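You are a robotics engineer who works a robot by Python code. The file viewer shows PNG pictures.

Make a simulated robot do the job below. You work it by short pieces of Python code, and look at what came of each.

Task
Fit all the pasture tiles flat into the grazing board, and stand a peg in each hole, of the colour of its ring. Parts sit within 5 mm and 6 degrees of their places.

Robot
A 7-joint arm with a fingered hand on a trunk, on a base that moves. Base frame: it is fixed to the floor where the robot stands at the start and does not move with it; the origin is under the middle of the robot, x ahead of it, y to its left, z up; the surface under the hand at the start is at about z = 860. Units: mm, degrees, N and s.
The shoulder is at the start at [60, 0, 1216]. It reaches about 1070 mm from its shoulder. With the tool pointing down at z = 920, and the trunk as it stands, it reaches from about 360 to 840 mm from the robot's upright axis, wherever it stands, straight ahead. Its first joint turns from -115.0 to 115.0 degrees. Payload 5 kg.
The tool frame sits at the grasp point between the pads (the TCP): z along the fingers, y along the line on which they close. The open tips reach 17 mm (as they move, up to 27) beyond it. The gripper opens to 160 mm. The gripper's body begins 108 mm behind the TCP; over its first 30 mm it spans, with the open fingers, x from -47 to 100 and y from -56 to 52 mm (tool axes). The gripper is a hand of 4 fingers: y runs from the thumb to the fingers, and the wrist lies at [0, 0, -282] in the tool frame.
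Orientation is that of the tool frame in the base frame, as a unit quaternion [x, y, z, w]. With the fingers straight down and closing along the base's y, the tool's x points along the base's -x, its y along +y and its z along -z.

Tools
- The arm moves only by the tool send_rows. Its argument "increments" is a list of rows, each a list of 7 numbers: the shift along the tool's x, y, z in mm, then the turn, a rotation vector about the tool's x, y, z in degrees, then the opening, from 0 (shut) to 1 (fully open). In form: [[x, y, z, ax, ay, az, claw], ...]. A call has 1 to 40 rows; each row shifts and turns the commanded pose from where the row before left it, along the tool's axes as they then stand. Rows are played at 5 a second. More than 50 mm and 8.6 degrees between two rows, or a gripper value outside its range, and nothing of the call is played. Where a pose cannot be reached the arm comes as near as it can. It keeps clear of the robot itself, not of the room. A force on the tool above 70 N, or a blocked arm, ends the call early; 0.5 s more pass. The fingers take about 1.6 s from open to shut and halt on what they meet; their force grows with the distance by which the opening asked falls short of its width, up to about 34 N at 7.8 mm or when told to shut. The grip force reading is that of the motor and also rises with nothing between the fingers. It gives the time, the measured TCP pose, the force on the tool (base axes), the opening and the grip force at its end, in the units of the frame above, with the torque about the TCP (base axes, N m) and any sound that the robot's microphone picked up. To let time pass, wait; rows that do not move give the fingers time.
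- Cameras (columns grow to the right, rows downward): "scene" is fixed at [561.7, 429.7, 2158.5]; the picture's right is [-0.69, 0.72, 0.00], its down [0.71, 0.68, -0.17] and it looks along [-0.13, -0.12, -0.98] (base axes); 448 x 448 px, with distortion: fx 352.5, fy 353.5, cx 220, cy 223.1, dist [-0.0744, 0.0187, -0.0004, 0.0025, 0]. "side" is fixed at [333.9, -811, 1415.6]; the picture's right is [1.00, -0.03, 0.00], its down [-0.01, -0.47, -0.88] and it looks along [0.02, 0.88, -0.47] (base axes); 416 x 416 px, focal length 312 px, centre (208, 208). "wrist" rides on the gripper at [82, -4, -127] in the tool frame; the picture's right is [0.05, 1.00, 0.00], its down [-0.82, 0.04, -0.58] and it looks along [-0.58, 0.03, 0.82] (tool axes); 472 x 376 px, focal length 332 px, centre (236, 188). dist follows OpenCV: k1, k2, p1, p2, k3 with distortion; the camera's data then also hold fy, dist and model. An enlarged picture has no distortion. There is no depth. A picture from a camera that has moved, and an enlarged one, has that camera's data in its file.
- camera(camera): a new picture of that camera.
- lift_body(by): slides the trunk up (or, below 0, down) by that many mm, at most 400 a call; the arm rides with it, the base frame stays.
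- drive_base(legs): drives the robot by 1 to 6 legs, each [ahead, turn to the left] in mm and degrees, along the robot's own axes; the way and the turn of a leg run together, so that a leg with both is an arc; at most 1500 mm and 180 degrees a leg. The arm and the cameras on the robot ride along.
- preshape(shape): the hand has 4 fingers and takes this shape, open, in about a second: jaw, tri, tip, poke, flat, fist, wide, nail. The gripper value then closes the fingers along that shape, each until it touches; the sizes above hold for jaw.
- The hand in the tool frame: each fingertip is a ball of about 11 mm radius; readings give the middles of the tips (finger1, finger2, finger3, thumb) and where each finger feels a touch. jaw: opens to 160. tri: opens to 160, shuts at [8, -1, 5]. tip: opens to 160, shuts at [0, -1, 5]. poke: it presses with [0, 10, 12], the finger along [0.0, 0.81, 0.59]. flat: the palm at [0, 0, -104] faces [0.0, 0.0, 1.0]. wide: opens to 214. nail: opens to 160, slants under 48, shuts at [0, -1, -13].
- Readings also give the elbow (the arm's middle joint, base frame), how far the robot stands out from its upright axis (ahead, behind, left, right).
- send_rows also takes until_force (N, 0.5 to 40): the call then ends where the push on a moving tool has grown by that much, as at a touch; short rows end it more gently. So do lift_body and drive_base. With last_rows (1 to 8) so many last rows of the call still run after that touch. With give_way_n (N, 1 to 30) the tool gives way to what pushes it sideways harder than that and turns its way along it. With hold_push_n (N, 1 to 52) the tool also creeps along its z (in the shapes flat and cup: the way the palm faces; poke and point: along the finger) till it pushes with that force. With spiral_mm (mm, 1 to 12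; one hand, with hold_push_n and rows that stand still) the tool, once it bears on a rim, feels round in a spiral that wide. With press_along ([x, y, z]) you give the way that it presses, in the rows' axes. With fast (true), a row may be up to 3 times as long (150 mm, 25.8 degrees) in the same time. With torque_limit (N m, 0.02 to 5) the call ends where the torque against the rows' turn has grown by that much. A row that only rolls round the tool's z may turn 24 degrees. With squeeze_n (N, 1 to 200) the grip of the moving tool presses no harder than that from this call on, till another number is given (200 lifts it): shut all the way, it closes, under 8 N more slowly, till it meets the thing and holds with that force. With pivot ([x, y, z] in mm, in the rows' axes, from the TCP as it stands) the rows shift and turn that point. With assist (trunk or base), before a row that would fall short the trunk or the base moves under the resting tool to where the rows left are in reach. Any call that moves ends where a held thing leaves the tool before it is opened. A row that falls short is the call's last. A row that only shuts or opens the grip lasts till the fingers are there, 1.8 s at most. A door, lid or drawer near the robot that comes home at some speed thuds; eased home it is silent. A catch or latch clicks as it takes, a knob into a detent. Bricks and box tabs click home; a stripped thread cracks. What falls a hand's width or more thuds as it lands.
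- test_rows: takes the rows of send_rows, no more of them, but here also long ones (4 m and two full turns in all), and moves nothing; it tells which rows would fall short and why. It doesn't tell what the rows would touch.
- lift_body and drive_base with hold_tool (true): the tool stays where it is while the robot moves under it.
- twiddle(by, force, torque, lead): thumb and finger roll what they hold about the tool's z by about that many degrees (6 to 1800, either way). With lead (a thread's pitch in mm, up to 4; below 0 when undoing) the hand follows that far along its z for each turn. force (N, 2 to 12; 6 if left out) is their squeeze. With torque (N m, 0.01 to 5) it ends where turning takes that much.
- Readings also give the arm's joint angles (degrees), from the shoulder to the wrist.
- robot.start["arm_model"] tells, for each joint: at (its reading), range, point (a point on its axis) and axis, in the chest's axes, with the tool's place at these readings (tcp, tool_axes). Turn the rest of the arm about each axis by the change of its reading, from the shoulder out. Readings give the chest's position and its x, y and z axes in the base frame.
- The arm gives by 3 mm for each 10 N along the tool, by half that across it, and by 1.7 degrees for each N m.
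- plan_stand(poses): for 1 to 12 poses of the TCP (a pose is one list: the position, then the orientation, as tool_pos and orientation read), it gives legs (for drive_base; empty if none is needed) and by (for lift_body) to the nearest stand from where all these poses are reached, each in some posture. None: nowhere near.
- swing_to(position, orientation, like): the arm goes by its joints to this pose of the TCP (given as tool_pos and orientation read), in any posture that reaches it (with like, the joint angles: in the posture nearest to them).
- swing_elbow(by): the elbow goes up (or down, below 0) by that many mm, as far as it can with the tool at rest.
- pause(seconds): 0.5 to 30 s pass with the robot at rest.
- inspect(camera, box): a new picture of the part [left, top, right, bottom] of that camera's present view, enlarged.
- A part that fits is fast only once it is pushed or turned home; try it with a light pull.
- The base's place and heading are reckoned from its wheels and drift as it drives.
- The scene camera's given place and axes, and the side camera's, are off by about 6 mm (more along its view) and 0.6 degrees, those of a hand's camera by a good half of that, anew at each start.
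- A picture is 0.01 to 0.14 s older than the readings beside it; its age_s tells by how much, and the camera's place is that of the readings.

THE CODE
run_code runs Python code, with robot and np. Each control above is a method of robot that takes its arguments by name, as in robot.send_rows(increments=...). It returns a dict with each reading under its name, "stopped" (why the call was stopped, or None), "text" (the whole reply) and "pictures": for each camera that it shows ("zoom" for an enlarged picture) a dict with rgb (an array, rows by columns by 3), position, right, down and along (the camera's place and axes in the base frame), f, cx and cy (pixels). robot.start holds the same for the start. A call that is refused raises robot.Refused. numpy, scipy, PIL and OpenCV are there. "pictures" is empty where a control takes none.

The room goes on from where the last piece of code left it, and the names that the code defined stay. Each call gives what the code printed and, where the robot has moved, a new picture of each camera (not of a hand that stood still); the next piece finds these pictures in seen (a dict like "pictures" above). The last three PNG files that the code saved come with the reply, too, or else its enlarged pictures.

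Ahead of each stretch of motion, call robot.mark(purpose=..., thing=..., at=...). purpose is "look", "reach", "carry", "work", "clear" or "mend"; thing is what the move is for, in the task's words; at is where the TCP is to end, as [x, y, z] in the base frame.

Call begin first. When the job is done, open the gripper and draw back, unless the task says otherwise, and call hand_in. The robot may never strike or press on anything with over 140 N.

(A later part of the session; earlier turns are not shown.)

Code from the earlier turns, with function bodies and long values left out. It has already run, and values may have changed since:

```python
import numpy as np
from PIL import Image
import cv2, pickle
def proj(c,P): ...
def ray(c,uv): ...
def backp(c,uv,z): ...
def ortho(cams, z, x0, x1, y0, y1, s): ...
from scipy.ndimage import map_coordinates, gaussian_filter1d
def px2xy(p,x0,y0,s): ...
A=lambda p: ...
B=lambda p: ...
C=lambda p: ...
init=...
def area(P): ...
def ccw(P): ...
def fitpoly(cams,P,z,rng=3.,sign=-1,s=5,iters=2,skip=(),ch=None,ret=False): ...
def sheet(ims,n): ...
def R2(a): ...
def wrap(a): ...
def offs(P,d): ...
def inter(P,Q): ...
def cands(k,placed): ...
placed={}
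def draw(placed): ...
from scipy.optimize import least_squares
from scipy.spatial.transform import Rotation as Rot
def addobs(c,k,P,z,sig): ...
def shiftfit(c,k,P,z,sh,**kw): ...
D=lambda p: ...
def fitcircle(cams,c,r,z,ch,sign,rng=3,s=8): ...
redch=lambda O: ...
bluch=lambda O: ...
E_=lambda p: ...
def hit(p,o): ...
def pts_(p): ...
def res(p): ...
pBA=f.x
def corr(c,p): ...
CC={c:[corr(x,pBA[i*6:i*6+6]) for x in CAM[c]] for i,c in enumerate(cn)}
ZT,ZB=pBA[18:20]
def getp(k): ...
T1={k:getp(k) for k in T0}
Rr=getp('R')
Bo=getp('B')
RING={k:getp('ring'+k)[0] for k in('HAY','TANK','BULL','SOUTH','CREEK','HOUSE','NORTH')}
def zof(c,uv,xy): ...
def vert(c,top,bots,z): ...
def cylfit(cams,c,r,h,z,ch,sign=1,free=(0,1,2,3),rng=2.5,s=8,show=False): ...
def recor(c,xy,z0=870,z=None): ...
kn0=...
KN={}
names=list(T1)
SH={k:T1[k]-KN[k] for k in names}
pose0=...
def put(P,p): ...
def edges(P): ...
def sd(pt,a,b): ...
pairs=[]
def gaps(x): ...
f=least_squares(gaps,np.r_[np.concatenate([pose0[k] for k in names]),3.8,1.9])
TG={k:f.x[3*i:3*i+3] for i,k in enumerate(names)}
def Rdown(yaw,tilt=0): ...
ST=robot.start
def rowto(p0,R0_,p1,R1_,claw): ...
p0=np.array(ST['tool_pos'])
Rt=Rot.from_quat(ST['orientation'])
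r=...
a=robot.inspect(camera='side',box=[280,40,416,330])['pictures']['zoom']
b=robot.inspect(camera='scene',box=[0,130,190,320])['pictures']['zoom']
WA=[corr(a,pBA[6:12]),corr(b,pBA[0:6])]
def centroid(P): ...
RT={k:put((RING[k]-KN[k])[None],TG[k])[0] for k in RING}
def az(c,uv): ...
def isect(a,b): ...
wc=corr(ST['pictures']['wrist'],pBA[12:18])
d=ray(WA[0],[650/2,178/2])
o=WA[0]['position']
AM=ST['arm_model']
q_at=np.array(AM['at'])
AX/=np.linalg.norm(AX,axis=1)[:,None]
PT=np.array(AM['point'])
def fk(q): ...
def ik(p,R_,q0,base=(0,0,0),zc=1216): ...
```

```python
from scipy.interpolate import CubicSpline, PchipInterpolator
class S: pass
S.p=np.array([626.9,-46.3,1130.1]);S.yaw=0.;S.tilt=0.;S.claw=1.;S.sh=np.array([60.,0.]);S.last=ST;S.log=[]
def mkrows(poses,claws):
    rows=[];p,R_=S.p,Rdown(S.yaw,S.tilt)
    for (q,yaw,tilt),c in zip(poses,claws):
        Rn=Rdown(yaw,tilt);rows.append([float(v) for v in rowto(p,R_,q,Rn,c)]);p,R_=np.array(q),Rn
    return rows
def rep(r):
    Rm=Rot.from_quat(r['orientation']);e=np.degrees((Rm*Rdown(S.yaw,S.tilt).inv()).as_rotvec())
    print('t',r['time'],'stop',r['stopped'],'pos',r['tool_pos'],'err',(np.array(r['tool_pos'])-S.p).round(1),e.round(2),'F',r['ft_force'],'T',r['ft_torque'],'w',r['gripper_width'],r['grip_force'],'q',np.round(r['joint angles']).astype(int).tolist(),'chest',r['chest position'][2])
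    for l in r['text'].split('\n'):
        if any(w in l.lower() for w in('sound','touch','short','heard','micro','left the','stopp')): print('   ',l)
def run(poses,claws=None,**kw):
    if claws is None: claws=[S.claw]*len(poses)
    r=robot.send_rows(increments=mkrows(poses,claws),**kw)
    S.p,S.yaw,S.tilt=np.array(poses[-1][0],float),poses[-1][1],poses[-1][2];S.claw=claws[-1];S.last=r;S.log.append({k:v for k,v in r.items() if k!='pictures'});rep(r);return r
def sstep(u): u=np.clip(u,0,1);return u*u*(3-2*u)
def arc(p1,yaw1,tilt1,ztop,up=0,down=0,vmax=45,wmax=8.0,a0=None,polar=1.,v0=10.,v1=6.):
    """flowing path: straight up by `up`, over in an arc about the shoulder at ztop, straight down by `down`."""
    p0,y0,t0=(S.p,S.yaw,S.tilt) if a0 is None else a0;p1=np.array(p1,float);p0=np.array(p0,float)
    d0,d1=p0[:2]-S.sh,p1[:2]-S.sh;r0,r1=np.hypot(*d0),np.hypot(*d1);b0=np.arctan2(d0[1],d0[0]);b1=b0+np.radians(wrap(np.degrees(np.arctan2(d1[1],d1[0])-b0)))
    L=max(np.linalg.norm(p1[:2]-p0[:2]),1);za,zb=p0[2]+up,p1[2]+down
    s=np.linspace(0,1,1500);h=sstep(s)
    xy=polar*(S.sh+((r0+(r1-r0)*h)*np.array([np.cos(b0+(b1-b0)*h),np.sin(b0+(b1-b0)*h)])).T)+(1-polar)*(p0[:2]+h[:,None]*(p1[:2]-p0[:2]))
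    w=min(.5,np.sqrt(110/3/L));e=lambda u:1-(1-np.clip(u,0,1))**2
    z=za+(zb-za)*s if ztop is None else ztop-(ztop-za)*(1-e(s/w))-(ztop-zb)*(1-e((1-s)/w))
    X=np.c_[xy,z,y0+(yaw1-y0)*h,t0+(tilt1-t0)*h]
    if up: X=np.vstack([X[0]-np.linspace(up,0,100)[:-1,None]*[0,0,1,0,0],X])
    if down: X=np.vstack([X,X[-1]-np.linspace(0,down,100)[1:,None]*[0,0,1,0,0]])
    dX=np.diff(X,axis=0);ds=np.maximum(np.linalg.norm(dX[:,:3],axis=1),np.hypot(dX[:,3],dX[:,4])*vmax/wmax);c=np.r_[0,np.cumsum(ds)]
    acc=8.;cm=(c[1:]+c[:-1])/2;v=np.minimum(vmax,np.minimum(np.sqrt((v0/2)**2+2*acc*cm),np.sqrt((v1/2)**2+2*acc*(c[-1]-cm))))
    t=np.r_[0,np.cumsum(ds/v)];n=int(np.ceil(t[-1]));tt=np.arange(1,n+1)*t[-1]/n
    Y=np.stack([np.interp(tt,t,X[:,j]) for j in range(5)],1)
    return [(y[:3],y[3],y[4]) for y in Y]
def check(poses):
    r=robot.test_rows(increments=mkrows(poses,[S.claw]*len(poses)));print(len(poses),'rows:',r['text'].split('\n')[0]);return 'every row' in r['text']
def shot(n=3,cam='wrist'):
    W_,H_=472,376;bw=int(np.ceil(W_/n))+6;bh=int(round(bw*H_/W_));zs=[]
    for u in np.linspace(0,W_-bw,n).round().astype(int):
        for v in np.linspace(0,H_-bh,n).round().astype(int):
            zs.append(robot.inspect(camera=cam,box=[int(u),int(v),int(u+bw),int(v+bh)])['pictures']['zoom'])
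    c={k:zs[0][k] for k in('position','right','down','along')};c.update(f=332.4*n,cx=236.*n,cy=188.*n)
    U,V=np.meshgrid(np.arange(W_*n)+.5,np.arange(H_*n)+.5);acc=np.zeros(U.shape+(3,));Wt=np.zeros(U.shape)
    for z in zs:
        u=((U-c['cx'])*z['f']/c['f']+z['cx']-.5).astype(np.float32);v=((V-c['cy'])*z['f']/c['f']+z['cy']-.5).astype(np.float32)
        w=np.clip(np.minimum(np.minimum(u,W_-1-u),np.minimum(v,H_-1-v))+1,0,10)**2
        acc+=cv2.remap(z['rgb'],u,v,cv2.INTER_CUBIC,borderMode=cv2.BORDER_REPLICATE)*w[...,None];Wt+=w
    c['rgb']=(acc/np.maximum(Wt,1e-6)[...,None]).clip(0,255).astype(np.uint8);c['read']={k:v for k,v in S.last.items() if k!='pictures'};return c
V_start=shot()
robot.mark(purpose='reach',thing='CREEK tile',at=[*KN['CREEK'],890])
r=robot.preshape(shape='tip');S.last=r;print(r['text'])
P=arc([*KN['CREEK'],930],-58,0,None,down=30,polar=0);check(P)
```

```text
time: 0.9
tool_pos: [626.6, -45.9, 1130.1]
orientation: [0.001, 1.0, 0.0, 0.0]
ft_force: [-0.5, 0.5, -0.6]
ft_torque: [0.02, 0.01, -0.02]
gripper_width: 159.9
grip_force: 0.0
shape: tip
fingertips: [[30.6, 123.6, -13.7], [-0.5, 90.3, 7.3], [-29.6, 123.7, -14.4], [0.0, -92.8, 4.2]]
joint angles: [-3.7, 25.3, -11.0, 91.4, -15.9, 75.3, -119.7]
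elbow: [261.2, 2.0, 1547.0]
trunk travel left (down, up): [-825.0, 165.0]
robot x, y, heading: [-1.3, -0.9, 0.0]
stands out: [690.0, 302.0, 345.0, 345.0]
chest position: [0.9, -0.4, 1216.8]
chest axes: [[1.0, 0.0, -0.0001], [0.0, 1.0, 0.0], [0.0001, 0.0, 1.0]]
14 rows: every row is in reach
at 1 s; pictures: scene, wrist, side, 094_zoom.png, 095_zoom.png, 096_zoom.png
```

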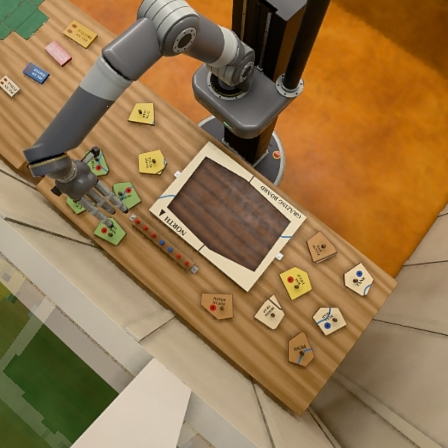

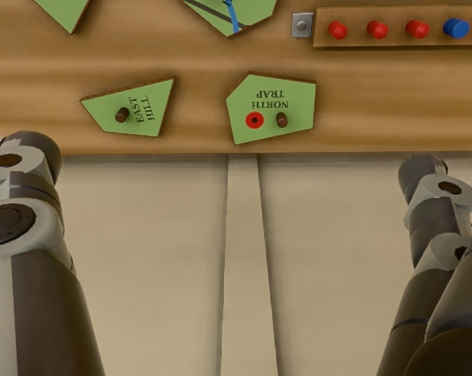

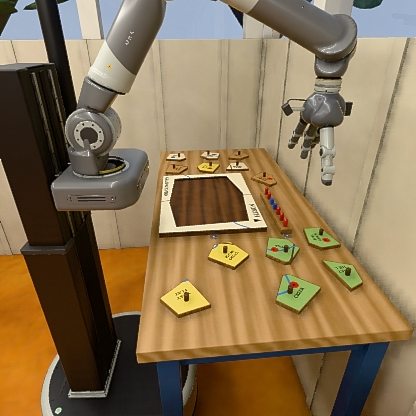

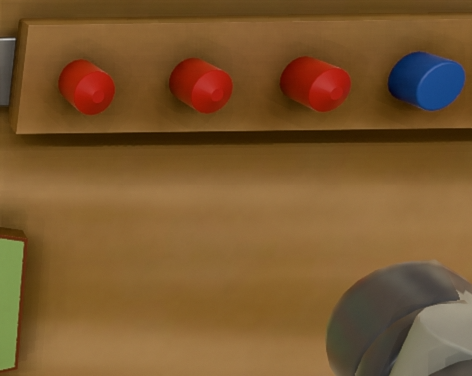

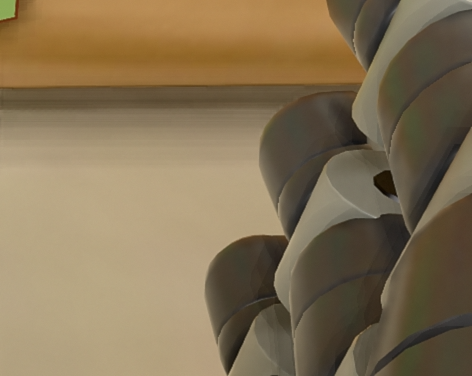

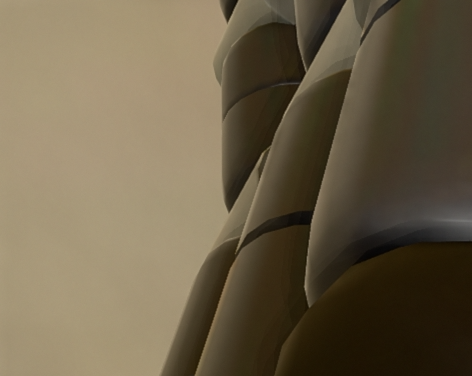

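```python
OPEN=27/160
n=len(P);cl=[1+(OPEN-1)*min(1,(i+1)/(n-3)) for i in range(n)]
r=run(P,cl);print(r['fingertips'])
V=shot();VS=[V_start,V];Image.fromarray(V['rgb']).save('v.png')
```

```text
t 4.2 stop None pos [543.6, -240.6, 928.8] err [-0.9  0.2 -1.2] [0. 0. 0.] F [-0.7, 0.3, 0.0] T [0.0, 0.0, 0.0] w 24.8 0.0 q [10, 40, -21, 104, 9, 46, -87] chest 1216.4
[[30.3, 119.5, -10.3], [0.4, 18.5, 5.1], [-30.3, 118.8, -9.9], [-0.2, -22.9, 3.3]]
at 5 s; pictures: scene, wrist, side, v.png
```

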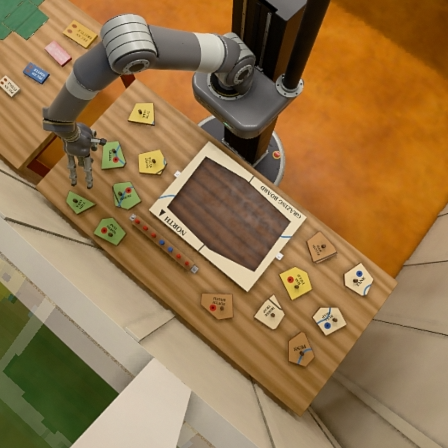

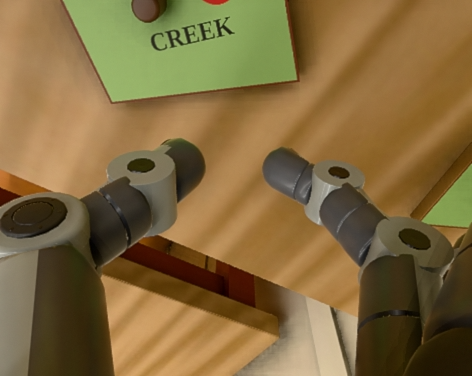

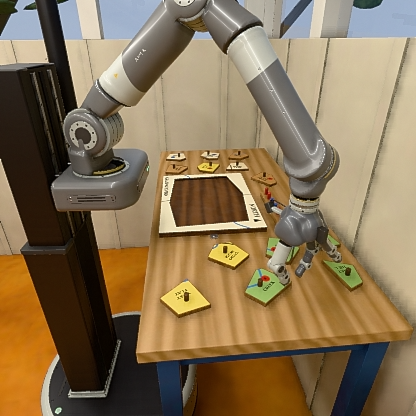

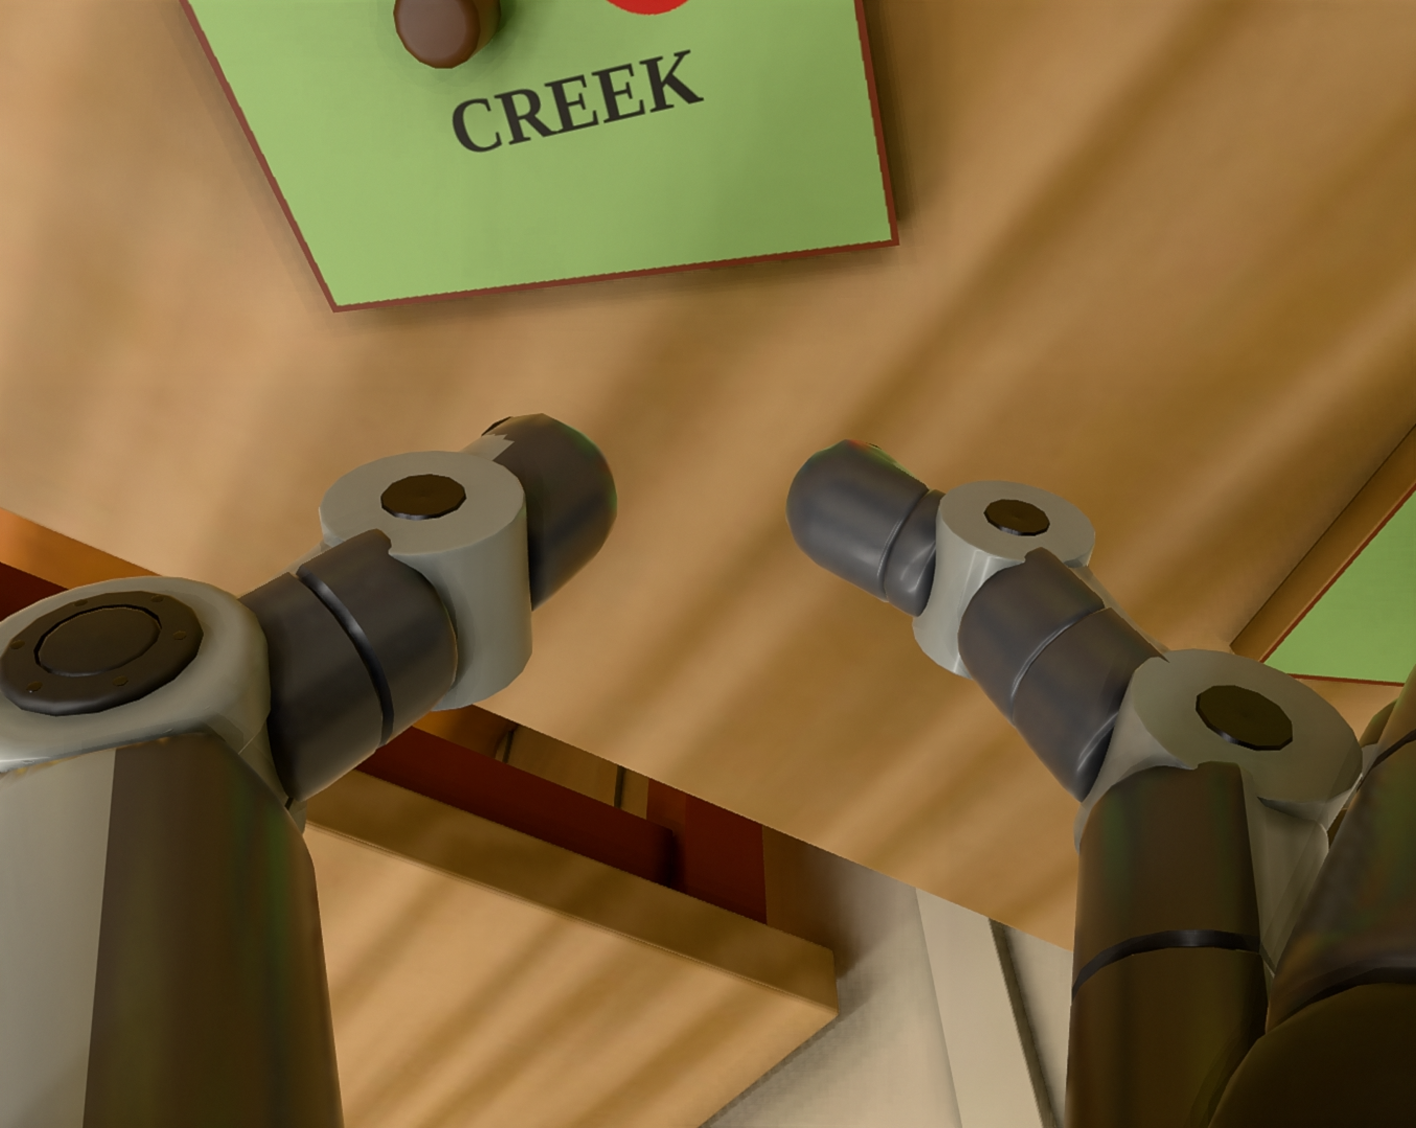

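```python
def edgepts(c,P3,rng=2.5,step=1.5,col=None,chan=1,ctol=.05,margin=1.5,drop=.22):
    """P3: polygon, painted side to the left of each edge, seen from above. Gives (edge index, pixel)."""
    rgb=c['rgb'];h,w=rgb.shape[:2];out=[];N=np.cross(P3[1]-P3[0],P3[2]-P3[1]);N=N/np.linalg.norm(N)*np.sign(N[2])
    ds=np.arange(-rng-1.5,rng+1.5+.01,.05);dat=[]
    for i in range(len(P3)):
        a,b=P3[i],P3[(i+1)%len(P3)];l=np.linalg.norm(b-a);t=(b-a)/l;n=np.cross(t,N)
        ts=np.arange(margin,l-margin,step);pts=a+ts[:,None,None]*t+ds[None,:,None]*n
        dep=((pts-c['position'])@c['along']).min(1);uv=proj(c,pts)
        ok=(dep>20)&(uv[...,0].min(1)>2)&(uv[...,0].max(1)<w-2)&(uv[...,1].min(1)>2)&(uv[...,1].max(1)<h-2)
        if not ok.any(): continue
        v=0
        for o_ in(-.4,0,.4):
            u2=(proj(c,pts[ok]+o_*t)-.5).astype(np.float32);v=v+cv2.remap(rgb,u2[...,0],u2[...,1],cv2.INTER_LINEAR).astype(float)/3
        dat.append((i,a+ts[ok,None]*t,n,v))
    if not dat: return np.zeros(0,int),np.zeros((0,2))
    chroma=lambda v:v/(v.sum(-1,keepdims=True)+1e-6)
    if col is None:
        ins=np.concatenate([d[3][:,:8].mean(1) for d in dat]);ins=ins[ins[:,1]>=np.percentile(ins[:,1],40)];col=np.median(ins,0)
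    I=[];U=[]
    for i,base,n,v in dat:
        g=-gaussian_filter1d(v[...,chan],3,axis=1,order=1,mode='nearest')
        vi=np.roll(gaussian_filter1d(v,4,axis=1,mode='nearest'),22,axis=1);vo=np.roll(v[...,chan],-10,axis=1)
        good=(np.abs(chroma(vi)-chroma(col)).sum(-1)<ctol*2)&(vi[...,1]>.55*col[1])&(vo<(1-drop)*vi[...,chan])&(abs(ds)<=rng)
        sc_=np.where(good,g,0);k=sc_.argmax(1)
        for j,kk in enumerate(k):
            if sc_[j,kk]<=0 or g[j,kk]<g[j,kk-1] or g[j,kk]<g[j,kk+1]: continue
            dd=.5*(g[j,kk-1]-g[j,kk+1])/(g[j,kk-1]-2*g[j,kk]+g[j,kk+1]-1e-9)
            I.append(i);U.append(proj(c,base[j]+(ds[kk]+.05*dd)*n))
    return np.array(I,int),np.array(U).reshape(-1,2)
def eres(c,P3,I,U):
    """distance in mm (at the edge's depth) from the measured pixels to the model edges"""
    a=P3[I]-c['position'];b=P3[(I+1)%len(P3)]-c['position'];n=np.cross(a,b);n/=np.linalg.norm(n,axis=1)[:,None]
    d=ray(c,U);d/=np.linalg.norm(d,axis=1)[:,None];return (n*d).sum(1)*np.linalg.norm((a+b)/2,axis=1).clip(0,None)
def P3of(P,z): return np.c_[P,np.full(len(P),z)]
def fixed_zoom(cam,xyz,half):
    i=0 if cam=='scene' else 6;c=corr(ST['pictures'][cam],pBA[i:i+6]);u,v=proj(c,xyz)
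    b=[int(round(x)) for x in(u-half,v-half)];b=[max(0,x) for x in b];return corr(robot.inspect(camera=cam,box=[b[0],b[1],b[0]+2*half,b[1]+2*half])['pictures']['zoom'],pBA[i:i+6])
def coarse(c,k,p,z,R=90,dth=0):
    s=1.5;O=ortho([c],z,p[0]-R-90,p[0]+R+90,p[1]-R-90,p[1]+R+90,s).astype(np.float32);best=None
    for th in np.arange(-dth,dth+.1,3):
        Tm=cv2.warpAffine(TPL[k][0],cv2.getRotationMatrix2D((134.5,134.5),p[2]+th,1),(270,270));Mk=cv2.warpAffine(TPL[k][1],cv2.getRotationMatrix2D((134.5,134.5),p[2]+th,1),(270,270))
        m=cv2.matchTemplate(O,Tm,cv2.TM_SQDIFF,mask=np.repeat(Mk[...,None],3,2));i,j=np.unravel_index(m.argmin(),m.shape)
        if best is None or m.min()<best[0]: best=(m.min(),np.array([p[0]-R+i/s,p[1]-R+j/s,p[2]+th]))
    return best[1]
def fittile(cs,k,p,z,rngs=(3,1.5,.8),col=None):
    p=np.array(p,float)
    for rng in rngs:
        D_=[(c,*edgepts(c,P3of(put(SH[k],p),z),rng,col=col)) for c in cs];D_=[d for d in D_ if len(d[1])]
        if sum(len(d[1]) for d in D_)<15: return p,0,9
        f=least_squares(lambda x:np.r_[np.concatenate([eres(c,P3of(put(SH[k],x),z),I,U) for c,I,U in D_]),(x-p)*.01],p,loss='cauchy',f_scale=max(.15,rng/8));p=f.x
    inl=abs(f.fun[:-3])<.4;per=np.linalg.norm(np.roll(SH[k],-1,0)-SH[k],axis=1).sum()
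    return p,round(inl.sum()*1.5/per,2),round(f.fun[:-3][inl].std(),2)
TPL={}
for k in names:
    c=init[k][1] if k!='NORTH' else 'Z';O=ortho(CC[c],ZT,KN[k][0]-90,KN[k][0]+90,KN[k][1]-90,KN[k][1]+90,1.5).astype(np.float32)
    m=np.zeros((270,270),np.float32);cv2.fillPoly(m,[np.int32((offs(SH[k],1)[:,::-1]+90)*1.5)],1);TPL[k]=(O,m)
POS={k:np.r_[KN[k],0] for k in names};ZZ={k:ZT for k in names}
c=fixed_zoom('scene',[490,-230,ZT],37);p=coarse(c,'CREEK',POS['CREEK'],ZT,dth=15);print(p)
POS['CREEK']=p
for k in names:
    c=fixed_zoom('scene',[*POS[k][:2],ZT],37);p,q,sd_=fittile([c],k,POS[k],ZT);print(k,p.round(2),(p-np.r_[KN[k],0]).round(2),q,sd_);POS[k]=p
c=fixed_zoom('side',[*POS['CREEK'][:2],ZT],37);print(fittile([c],'CREEK',POS['CREEK'],ZT))
print(r['text'])
Image.fromarray(c['rgb']).save('v.png')
```

```text
[ 475.13070569 -214.1200828    -3.        ]
WEST [ 2.9203e+02 -2.5770e+02 -3.0000e-02] [-0.    0.1  -0.03] 0.91 0.13
PECAN [ 3.9803e+02 -7.1830e+01 -1.0000e-02] [ 0.01  0.36 -0.01] 0.86 0.11
NORTH [ 7.0809e+02  1.2390e+01 -2.0000e-02] [ 0.09  0.08 -0.02] 0.97 0.06
CREEK [ 475.13 -214.46   -2.64] [-69.34  26.32  -2.64] 0.87 0.12
HOUSE [ 5.7548e+02 -7.3020e+01 -7.0000e-02] [ 0.06 -0.05 -0.07] 0.83 0.1
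EAST [ 7.1260e+02 -1.7955e+02  1.0000e-02] [0.15 0.06 0.01] 0.97 0.04
OAK [2.0141e+02 6.1085e+02 3.0000e-02] [-0.   -0.01  0.03] 0.93 0.05
TANK [2.1655e+02 7.7704e+02 1.0000e-02] [0.01 0.29 0.01] 0.91 0.06
HAY [ 3.7863e+02  6.3494e+02 -2.0000e-02] [ 0.06  0.16 -0.02] 0.97 0.04
BULL [ 3.7218e+02  8.1184e+02 -1.0000e-02] [ 0.05  0.16 -0.01] 0.93 0.06
HORSE [ 5.1007e+02  6.3899e+02 -2.0000e-02] [ 0.03  0.28 -0.02] 0.92 0.04
PENS [537.98 800.62   0.  ] [0.02 0.07 0.  ] 0.92 0.04
SOUTH [ 6.1647e+02  4.9147e+02 -5.0000e-02] [-0.02 -0.08 -0.05] 0.97 0.11
(array([ 475.0581706 , -214.51472233,   -2.630075  ]), np.float64(0.77), np.float64(0.03))
time: 4.2
tool_pos: [543.6, -240.6, 928.8]
orientation: [0.485, 0.875, 0.0, 0.0]
ft_force: [-0.7, 0.3, 0.0]
ft_torque: [0.0, 0.0, 0.0]
gripper_width: 24.8
grip_force: 0.0
shape: tip
fingertips: [[30.3, 119.5, -10.3], [0.4, 18.5, 5.1], [-30.3, 118.8, -9.9], [-0.2, -22.9, 3.3]]
joint angles: [9.7, 39.7, -21.3, 104.4, 9.0, 46.4, -87.0]
elbow: [329.8, -61.7, 1489.3]
joints allow a turn about the tool's z of: [330.0, -130.0]
trunk travel left (down, up): [-825.0, 165.0]
robot x, y, heading: [-1.3, -0.9, 0.0]
stands out: [679.0, 302.0, 345.0, 345.0]
chest position: [0.8, -0.6, 1216.4]
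chest axes: [[1.0, 0.0, 0.0], [0.0, 1.0, 0.0001], [0.0, -0.0001, 1.0]]
at 5 s; pictures: v.png
```

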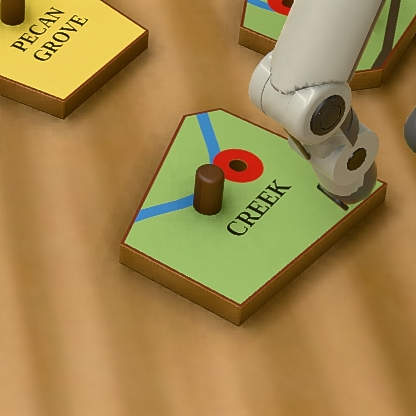

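```python
XN_p=np.array([81.9,-3.9,-127.5])
def camR(c):
    U_,_,Vt=np.linalg.svd(np.c_[c['right'],c['down'],c['along']]);return Rot.from_matrix(U_@Vt)
XN_R=Rot.from_quat(ST['orientation']).inv()*camR(ST['pictures']['wrist'])
print(np.round(XN_R.as_matrix().T,4),np.round((Rot.from_quat(V['read']['orientation']).inv()*camR(V)).as_matrix().T,4),Rot.from_quat(V['read']['orientation']).inv().apply(V['position']-V['read']['tool_pos']))
def withpose(c,p,R_):
    o=dict(c);m=R_.as_matrix();o.update(position=np.array(p),right=m[:,0],down=m[:,1],along=m[:,2]);return o
rv=lambda v:Rot.from_rotvec(np.radians(v))
S.he=np.zeros(6);S.mb={0:np.zeros(6)};S.stand=0;S.c0={0:np.array([400.,200,880])}
def toolof(v):
    Rt=camR(v)*XN_R.inv();return v['position']-Rt.apply(XN_p),Rt
def b2m(p,R_=None,mb=None,st=None):
    st=S.stand if st is None else st;mb=S.mb[st] if mb is None else mb;c0=S.c0[0];q=rv(mb[3:]).apply(np.array(p)-c0)+c0+mb[:3]
    return q if R_ is None else (q,rv(mb[3:])*R_)
def m2b(p):
    mb=S.mb[S.stand];c0=S.c0[0];return rv(mb[3:]).inv().apply(np.array(p)-c0-mb[:3])+c0
def camof(v,he=None,mb=None,dt=np.zeros(6)):
    he=S.he if he is None else he;p,Rt=toolof(v);p=p+dt[:3];Rt=rv(dt[3:])*Rt;p,Rt=b2m(p,Rt,mb,v['stand'])
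    return withpose(v,p+Rt.apply(XN_p+he[:3]),Rt*rv(he[3:])*XN_R)
def statics(skip=()):
    o={k:P3of(put(SH[k],POS[k]),ZZ[k]) for k in names if k not in skip}
    o['R']=P3of(Rr[::-1],ZB);o['B']=P3of(Bo,ZB);return o
COL={}
def gather(c,objs,rng):
    D_=[]
    for k,P3 in objs.items():
        I,U=edgepts(c,P3,rng,chan=2 if k=='B' else 1,col=COL.get(GRP[k]))
        if len(I)>=6: D_.append((k,P3,I,U))
    return D_
GRP={'WEST':'y','PECAN':'y','HAY':'y','NORTH':'g','CREEK':'g','HOUSE':'g','EAST':'g','OAK':'t','PENS':'t','SOUTH':'t','TANK':'c','BULL':'c','HORSE':'c','R':'f','B':'f'}
def locate(v,skip=(),rngs=(4,2,1,.8),sig=(2.5,.4),only=None):
    objs=statics(skip);dt=np.zeros(6)
    if only: objs={k:objs[k] for k in only}
    for rng in rngs:
        D_=gather(camof(v,dt=dt),objs,rng)
        def rs(x):
            c=camof(v,dt=x);e=np.concatenate([eres(c,P3,I,U) for k,P3,I,U in D_]);fs=max(.15,rng/6)
            return np.r_[np.sign(e)*np.sqrt(np.log1p((e/fs)**2))*fs/.15*.35,x[:3]/sig[0],x[3:]/sig[1]]
        f=least_squares(rs,dt);dt=f.x
    c=camof(v,dt=dt);v['D']=[];msg=''
    for k,P3,I,U in D_:
        e=eres(c,P3,I,U);m=abs(e)<.5
        if m.sum()>=6: v['D'].append((k,P3,I[m],U[m]))
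        msg+=f' {k}:{m.sum()}/{len(m)},{e[m].std() if m.any() else 9:.2f}'
    v['dt']=dt;v['cam']={k:x for k,x in c.items() if k not in('cam','D')}
    print('locate dt',dt.round(2),'sd',np.sqrt(np.diag(np.linalg.inv(f.jac.T@f.jac))).round(2),msg);return v['cam']
def overlay(v,extra={},name='v.png',scale=.75):
    im=v['rgb'].copy()
    for k,P3,I,U in v.get('D',[]):
        for u in U: cv2.circle(im,(int(u[0]),int(u[1])),2,(0,255,255),-1)
    for k,(P3,col) in extra.items():
        cv2.polylines(im,[np.int32(proj(v['cam'],P3)*16-8)],True,col,1,cv2.LINE_AA,4)
    Image.fromarray(cv2.resize(im,None,fx=scale,fy=scale,interpolation=cv2.INTER_AREA)).save(name)
for v in VS: v['stand']=0
COL['g']=np.median(V['rgb'][170:230,380:800].reshape(-1,3),0);print(COL)
keep=POS['CREEK'].copy();POS['CREEK']=np.r_[KN['CREEK'],0];locate(V_start,only=['NORTH','EAST','CREEK','HOUSE']);POS['CREEK']=keep
locate(V,only=['CREEK','EAST'])
FING=[(V,np.array([0.1,-2.2,4.2]),np.array([697.,503.]))]
def calib(verbose=True):
    sts=sorted(S.mb);n0=6+6*len(sts);vs=[v for v in VS if v.get('D')]
    for v in vs:
        if 'Hs' not in v:   # each view as a camera pose with its information matrix
            c=v['cam'];p0_,R0_=c['position'],camR(c)
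            g=lambda x:np.concatenate([eres(withpose(c,p0_+x[:3],rv(x[3:])*R0_),P3,I,U) for k,P3,I,U in v['D']])/.15*.2
            J=np.stack([(g(np.eye(6)[i]*1e-3)-g(np.zeros(6)))/1e-3 for i in range(6)],1);e0=g(np.zeros(6))
            Q,Rq=np.linalg.qr(J);v['Hs']=(p0_,R0_,Rq,Q.T@e0)
    def rs(x):
        he=x[:6];r=[he[:3]/2.5,he[3:]/.3]
        for j,s_ in enumerate(sts):
            m=x[6+6*j:12+6*j];r+=[m[:3]/([4,4,4] if s_==0 else [60,60,4]),m[3:]/([.08,.08,.4] if s_==0 else [.1,.1,5])]
        for i,v in enumerate(vs):
            j=sts.index(v['stand']);dt=x[n0+6*i:n0+6*i+6];c=camof(v,he,x[6+6*j:12+6*j],dt);p0_,R0_,Rq,e=v['Hs']
            r+=[Rq@np.r_[c['position']-p0_,np.degrees((camR(c)*R0_.inv()).as_rotvec())]+e,dt[:3]/.45,dt[3:]/.08]
        for v,pt,uv in FING:
            c=withpose(v,XN_p+he[:3],rv(he[3:])*XN_R);r.append((proj(c,pt)-uv)/4)
        return np.concatenate(r)
    f=least_squares(rs,np.r_[S.he,np.concatenate([S.mb[s_] for s_ in sts]),np.zeros(6*len(vs))]);x=f.x;S.he=x[:6]
    for j,s_ in enumerate(sts): S.mb[s_]=x[6+6*j:12+6*j]
    sd_=np.sqrt(np.diag(np.linalg.inv(f.jac.T@f.jac)))
    if verbose:
        print('he',S.he.round(2),sd_[:6].round(2));print('mb',{s_:m.round(2) for s_,m in S.mb.items()},sd_[6:n0].round(2),'cost',round(f.cost,1))
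    return x[n0:].reshape(-1,6)
print(calib().round(2));overlay(V)
```

```text
[[ 0.054   0.9985  0.0018]
 [-0.8158  0.0451 -0.5765]
 [-0.5758  0.0297  0.8171]] [[ 0.0529  0.9986  0.0019]
 [-0.8143  0.0442 -0.5787]
 [-0.578   0.029   0.8155]] [  81.21676575   -4.66872159 -128.6       ]
{'g': array([146., 173.,  99.])}
locate dt [ 1.12 -0.92 -0.28 -0.06 -0.13  0.19] sd [0.44 0.38 0.23 0.07 0.1  0.03]  NORTH:217/217,0.05 EAST:199/199,0.06 CREEK:51/51,0.03 HOUSE:64/64,0.15
locate dt [ 0.32 -0.24 -0.01 -0.03 -0.04  0.25] sd [0.1  0.28 0.17 0.24 0.07 0.05]  CREEK:130/130,0.03 EAST:56/56,0.07
he [ 0.61 -1.12 -0.75  0.03 -0.14 -0.17] [0.85 0.58 1.32 0.1  0.13 0.18]
mb {0: array([ 1.01, -0.17, -1.04,  0.01, -0.  ,  0.04])} [1.2  0.72 1.46 0.07 0.07 0.18] cost 0.9
[[ 0.08 -0.14 -0.13 -0.01 -0.02 -0.  ]
 [-0.06  0.14  0.12  0.01 -0.    0.02]]
at 5 s; pictures: v.png
```

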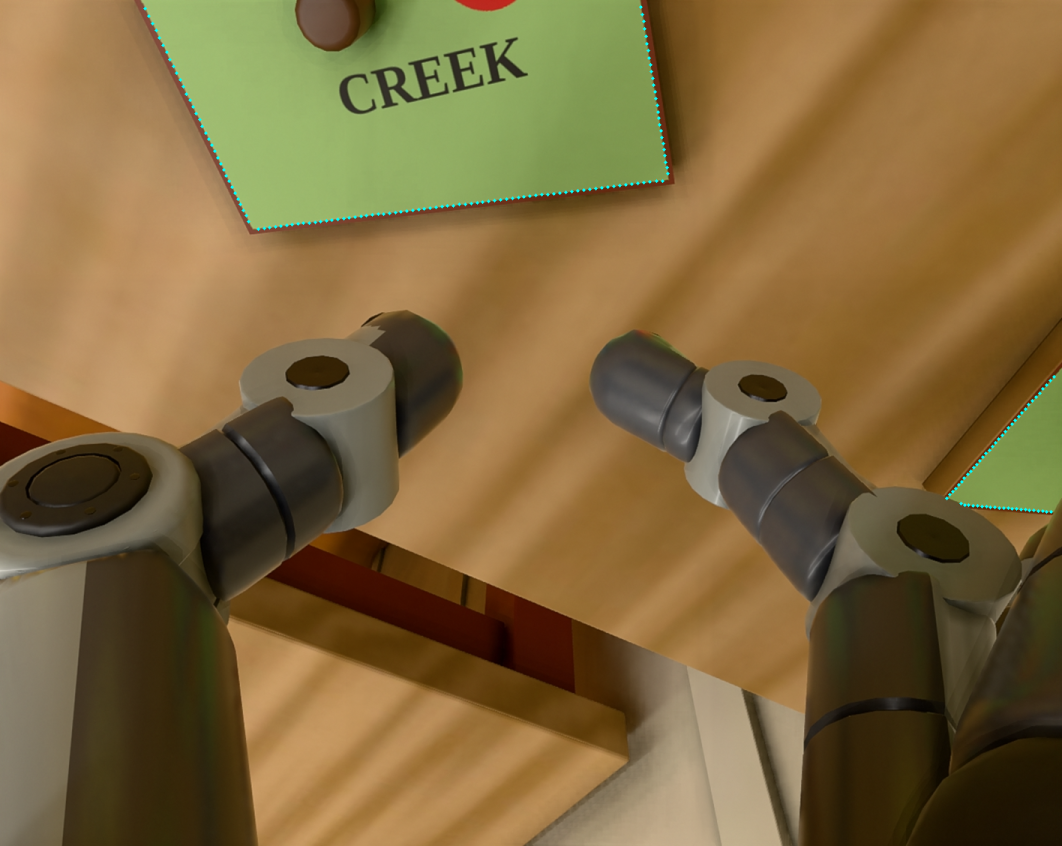

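```python
PIN=np.array([0,-2.,0])
def tcp_for(xy,z,yaw,tilt=0,dz=4.5):
    """TCP (base frame) that puts the pinch's middle at map point xy, height z"""
    return m2b([xy[0],xy[1],z])-Rdown(yaw,tilt).apply(PIN+[0,0,dz])
def view(skip=(),add=True,**kw):
    v=shot();v['stand']=S.stand;v['cmd']=(S.p.copy(),S.yaw,S.tilt);locate(v,skip,**kw)
    p,Rt=toolof(v);print('cam-based tool - cmd',(p-S.p).round(2),np.degrees((Rt*Rdown(S.yaw,S.tilt).inv()).as_rotvec()).round(2))
    if add: VS.append(v)
    S.v=v;return v
def toolmap(v):
    """true tool pose in the map, from the located hand picture"""
    c=v['cam'];Rt=camR(c)*XN_R.inv()*rv(S.he[3:]).inv();return c['position']-Rt.apply(XN_p+S.he[:3]),Rt
k='CREEK';robot.mark(purpose='reach',thing='CREEK tile',at=[*POS[k][:2],890])
P=arc(tcp_for(POS[k],ZT+13+22,-58),-58,0,929,polar=0);print(np.round([p[0] for p in P],1))
r=run(P)
v=view();overlay(v)
p,Rt=toolmap(v);print('knob in tool',Rt.inv().apply(np.r_[POS[k][:2],ZT]-p).round(2))
```

```text
[[ 537.2 -237.9  929.4]
 [ 523.7 -232.5  929.1]
 [ 504.2 -224.7  928.8]
 [ 486.6 -217.7  924.9]
 [ 477.1 -213.9  917.7]
 [ 475.5 -213.3  912. ]]
t 6.3 stop None pos [475.5, -213.7, 912.4] err [ 0.  -0.4  0.4] [-0.04  0.16  0.2 ] F [0.4, -0.4, 0.2] T [0.02, -0.01, 0.03] w 28.0 0.2 q [10, 34, -20, 118, 13, 36, -87] chest 1216.4
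locate dt [ 0.21 -0.79  0.16 -0.03  0.02  0.01] sd [0.18 0.24 0.23 0.26 0.22 0.12]  CREEK:156/156,0.03
cam-based tool - cmd [-0.15 -0.34  0.05] [-0.04 -0.   -0.06]
knob in tool [ 1.02 -1.41 39.71]
at 6 s; pictures: scene, wrist, side, v.png
```

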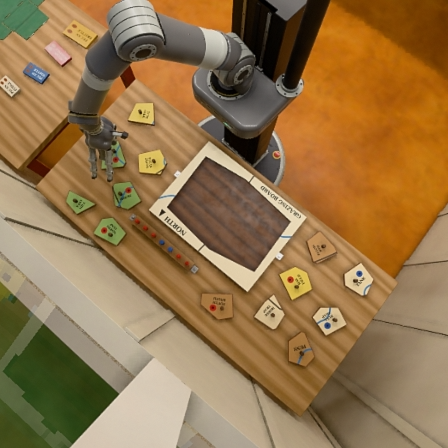

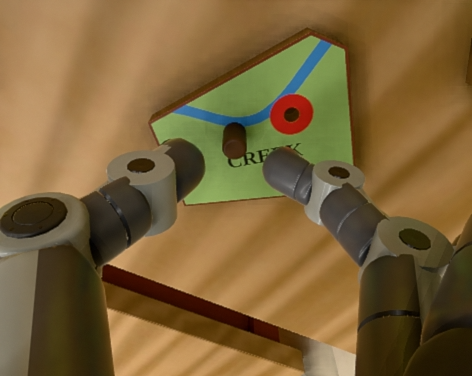

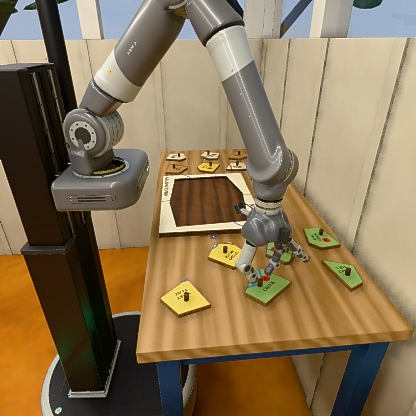

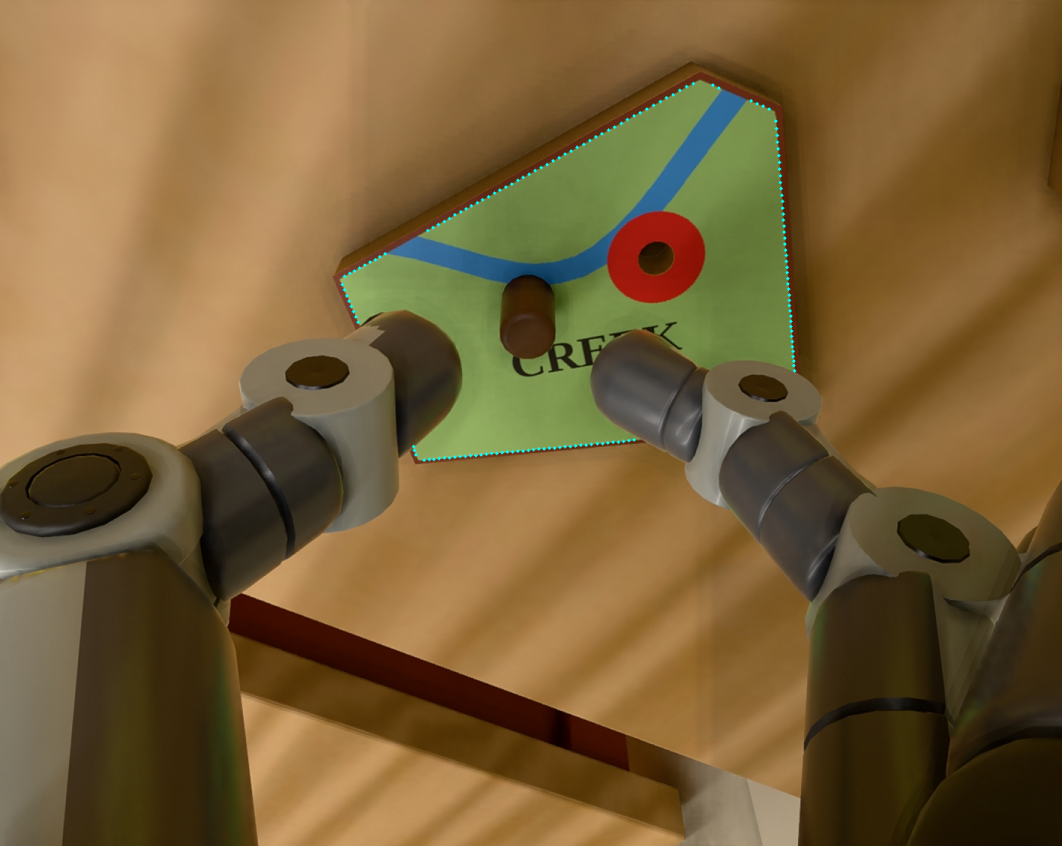

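```python
calib()
def tipscheck(v,cam='side',half=22):
    p,Rt=toolmap(v);c=fixed_zoom(cam,p-[0,0,10],half);im=cv2.resize(c['rgb'],None,fx=2,fy=2,interpolation=cv2.INTER_CUBIC)
    for t in v['read']['fingertips']:
        q=p+Rt.apply(t);u=proj(c,q)*2;rr=11*2*c['f']/((q-c['position'])@c['along'])
        cv2.circle(im,(int(u[0]*16),int(u[1]*16)),int(rr*16),(0,255,255),1,cv2.LINE_AA,4)
    return im
im=v['rgb'].copy();p,Rt=toolmap(v)
for t in v['read']['fingertips']:
    q=p+Rt.apply(t);c=v['cam'];u=proj(c,q);rr=11*c['f']/((q-c['position'])@c['along']);cv2.circle(im,(int(u[0]),int(u[1])),int(rr),(0,255,255),1)
print(v['read']['fingertips'])
Image.fromarray(sheet([tipscheck(v,half=30),im[200:800,350:1100]],2)).save('v.png')
q,g,im=cylfit([v['cam']],POS[k][:2],6.4,18.2,ZT,lambda O:O[...,1]);print(q,g,POS[k])
```

```text
he [ 0.42 -1.05 -0.51  0.02 -0.14 -0.1 ] [0.79 0.57 1.28 0.1  0.13 0.17]
mb {0: array([ 0.42, -0.54, -0.77,  0.  ,  0.  ,  0.12])} [1.05 0.65 1.43 0.07 0.07 0.16] cost 1.7
[[29.3, 120.4, -11.4], [-0.4, 23.1, 6.1], [-30.1, 121.8, -11.3], [0.0, -26.2, 4.3]]
[ 475.12409646 -214.58051844    6.38795612   18.14105907] 0.8962264150943396 [ 475.12810112 -214.46431611   -2.63716621]
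at 6 s; pictures: v.png
```

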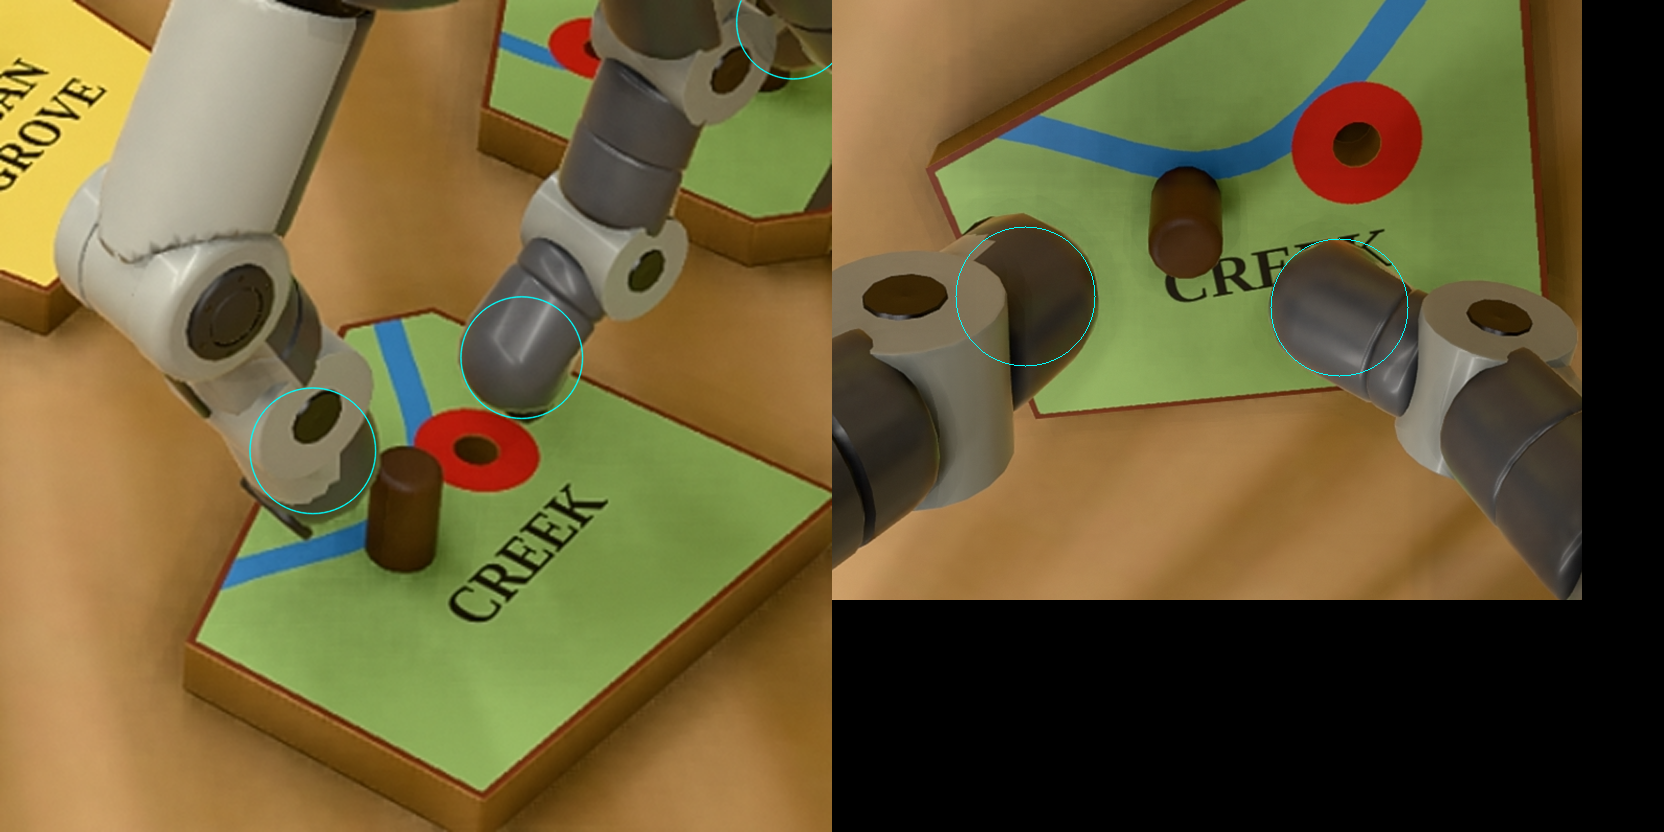

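```python
PIN=np.array([0,-.5,0])
def line(p1,yaw1=None,fr=(.3,.7,.93,1)):
    yaw1=S.yaw if yaw1 is None else yaw1
    return [(S.p+(np.array(p1)-S.p)*f,S.yaw+(yaw1-S.yaw)*f,S.tilt) for f in fr]
def m2b_vec(d): return rv(S.mb[S.stand][3:]).inv().apply(d)
def grasp_delta(v,xy,ztip):
    p,Rt=toolmap(v);return m2b_vec(np.array([xy[0],xy[1],ztip])-(p+Rt.apply(PIN+[0,0,5])))
d=grasp_delta(v,POS[k],ZT+13.5);print(d)
P=line(S.p+d);r=run(P+[P[-1]],[OPEN]*4+[0],squeeze_n=16);print(r['text'])
v=view(add=False);overlay(v)
p,Rt=toolmap(v);print('knob in tool',Rt.inv().apply(np.r_[POS[k][:2],ZT]-p).round(2))
```

```text
[ -1.23401169   0.16647977 -21.44475287]
t 9.0 stop None pos [475.5, -211.3, 890.1] err [ 1.2  1.8 -0.5] [-0.04  0.16  0.2 ] F [0.8, -0.1, -0.2] T [0.04, -0.06, 0.0] w 10.4 16.2 q [12, 37, -18, 118, 15, 33, -87] chest 1216.3
    touch: [-, [-0.5, 6.3, 5.2], -, [-1.1, -7.3, 2.8]]
time: 9.0
tool_pos: [475.5, -211.3, 890.1]
orientation: [0.483, 0.875, -0.001, -0.001]
ft_force: [0.8, -0.1, -0.2]
ft_torque: [0.04, -0.06, 0.0]
gripper_width: 10.4
grip_force: 16.2
shape: tip
fingertips: [[30.8, 112.4, -4.4], [0.2, 13.6, 4.5], [-30.1, 111.9, -4.0], [0.1, -17.0, 2.8]]
touch: [-, [-0.5, 6.3, 5.2], -, [-1.1, -7.3, 2.8]]
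joint angles: [11.6, 37.0, -17.9, 118.2, 14.7, 32.6, -87.0]
elbow: [315.2, -65.2, 1502.2]
joints allow a turn about the tool's z of: [320.0, -140.0]
trunk travel left (down, up): [-825.0, 165.0]
robot x, y, heading: [-1.3, -0.9, 0.0]
stands out: [604.0, 302.0, 345.0, 345.0]
chest position: [0.9, -0.5, 1216.3]
chest axes: [[1.0, 0.0, -0.0001], [0.0, 1.0, 0.0], [0.0001, 0.0, 1.0]]
locate dt [-0.2   1.27 -0.47  0.2  -0.17 -0.04] sd [0.14 0.16 0.3  0.27 0.22 0.12]  CREEK:155/155,0.03
cam-based tool - cmd [ 0.81 -0.5   0.  ] [-0.02 -0.03 -0.1 ]
knob in tool [-0.92 -1.9  17.88]
at 9 s; pictures: scene, wrist, side, v.png
```

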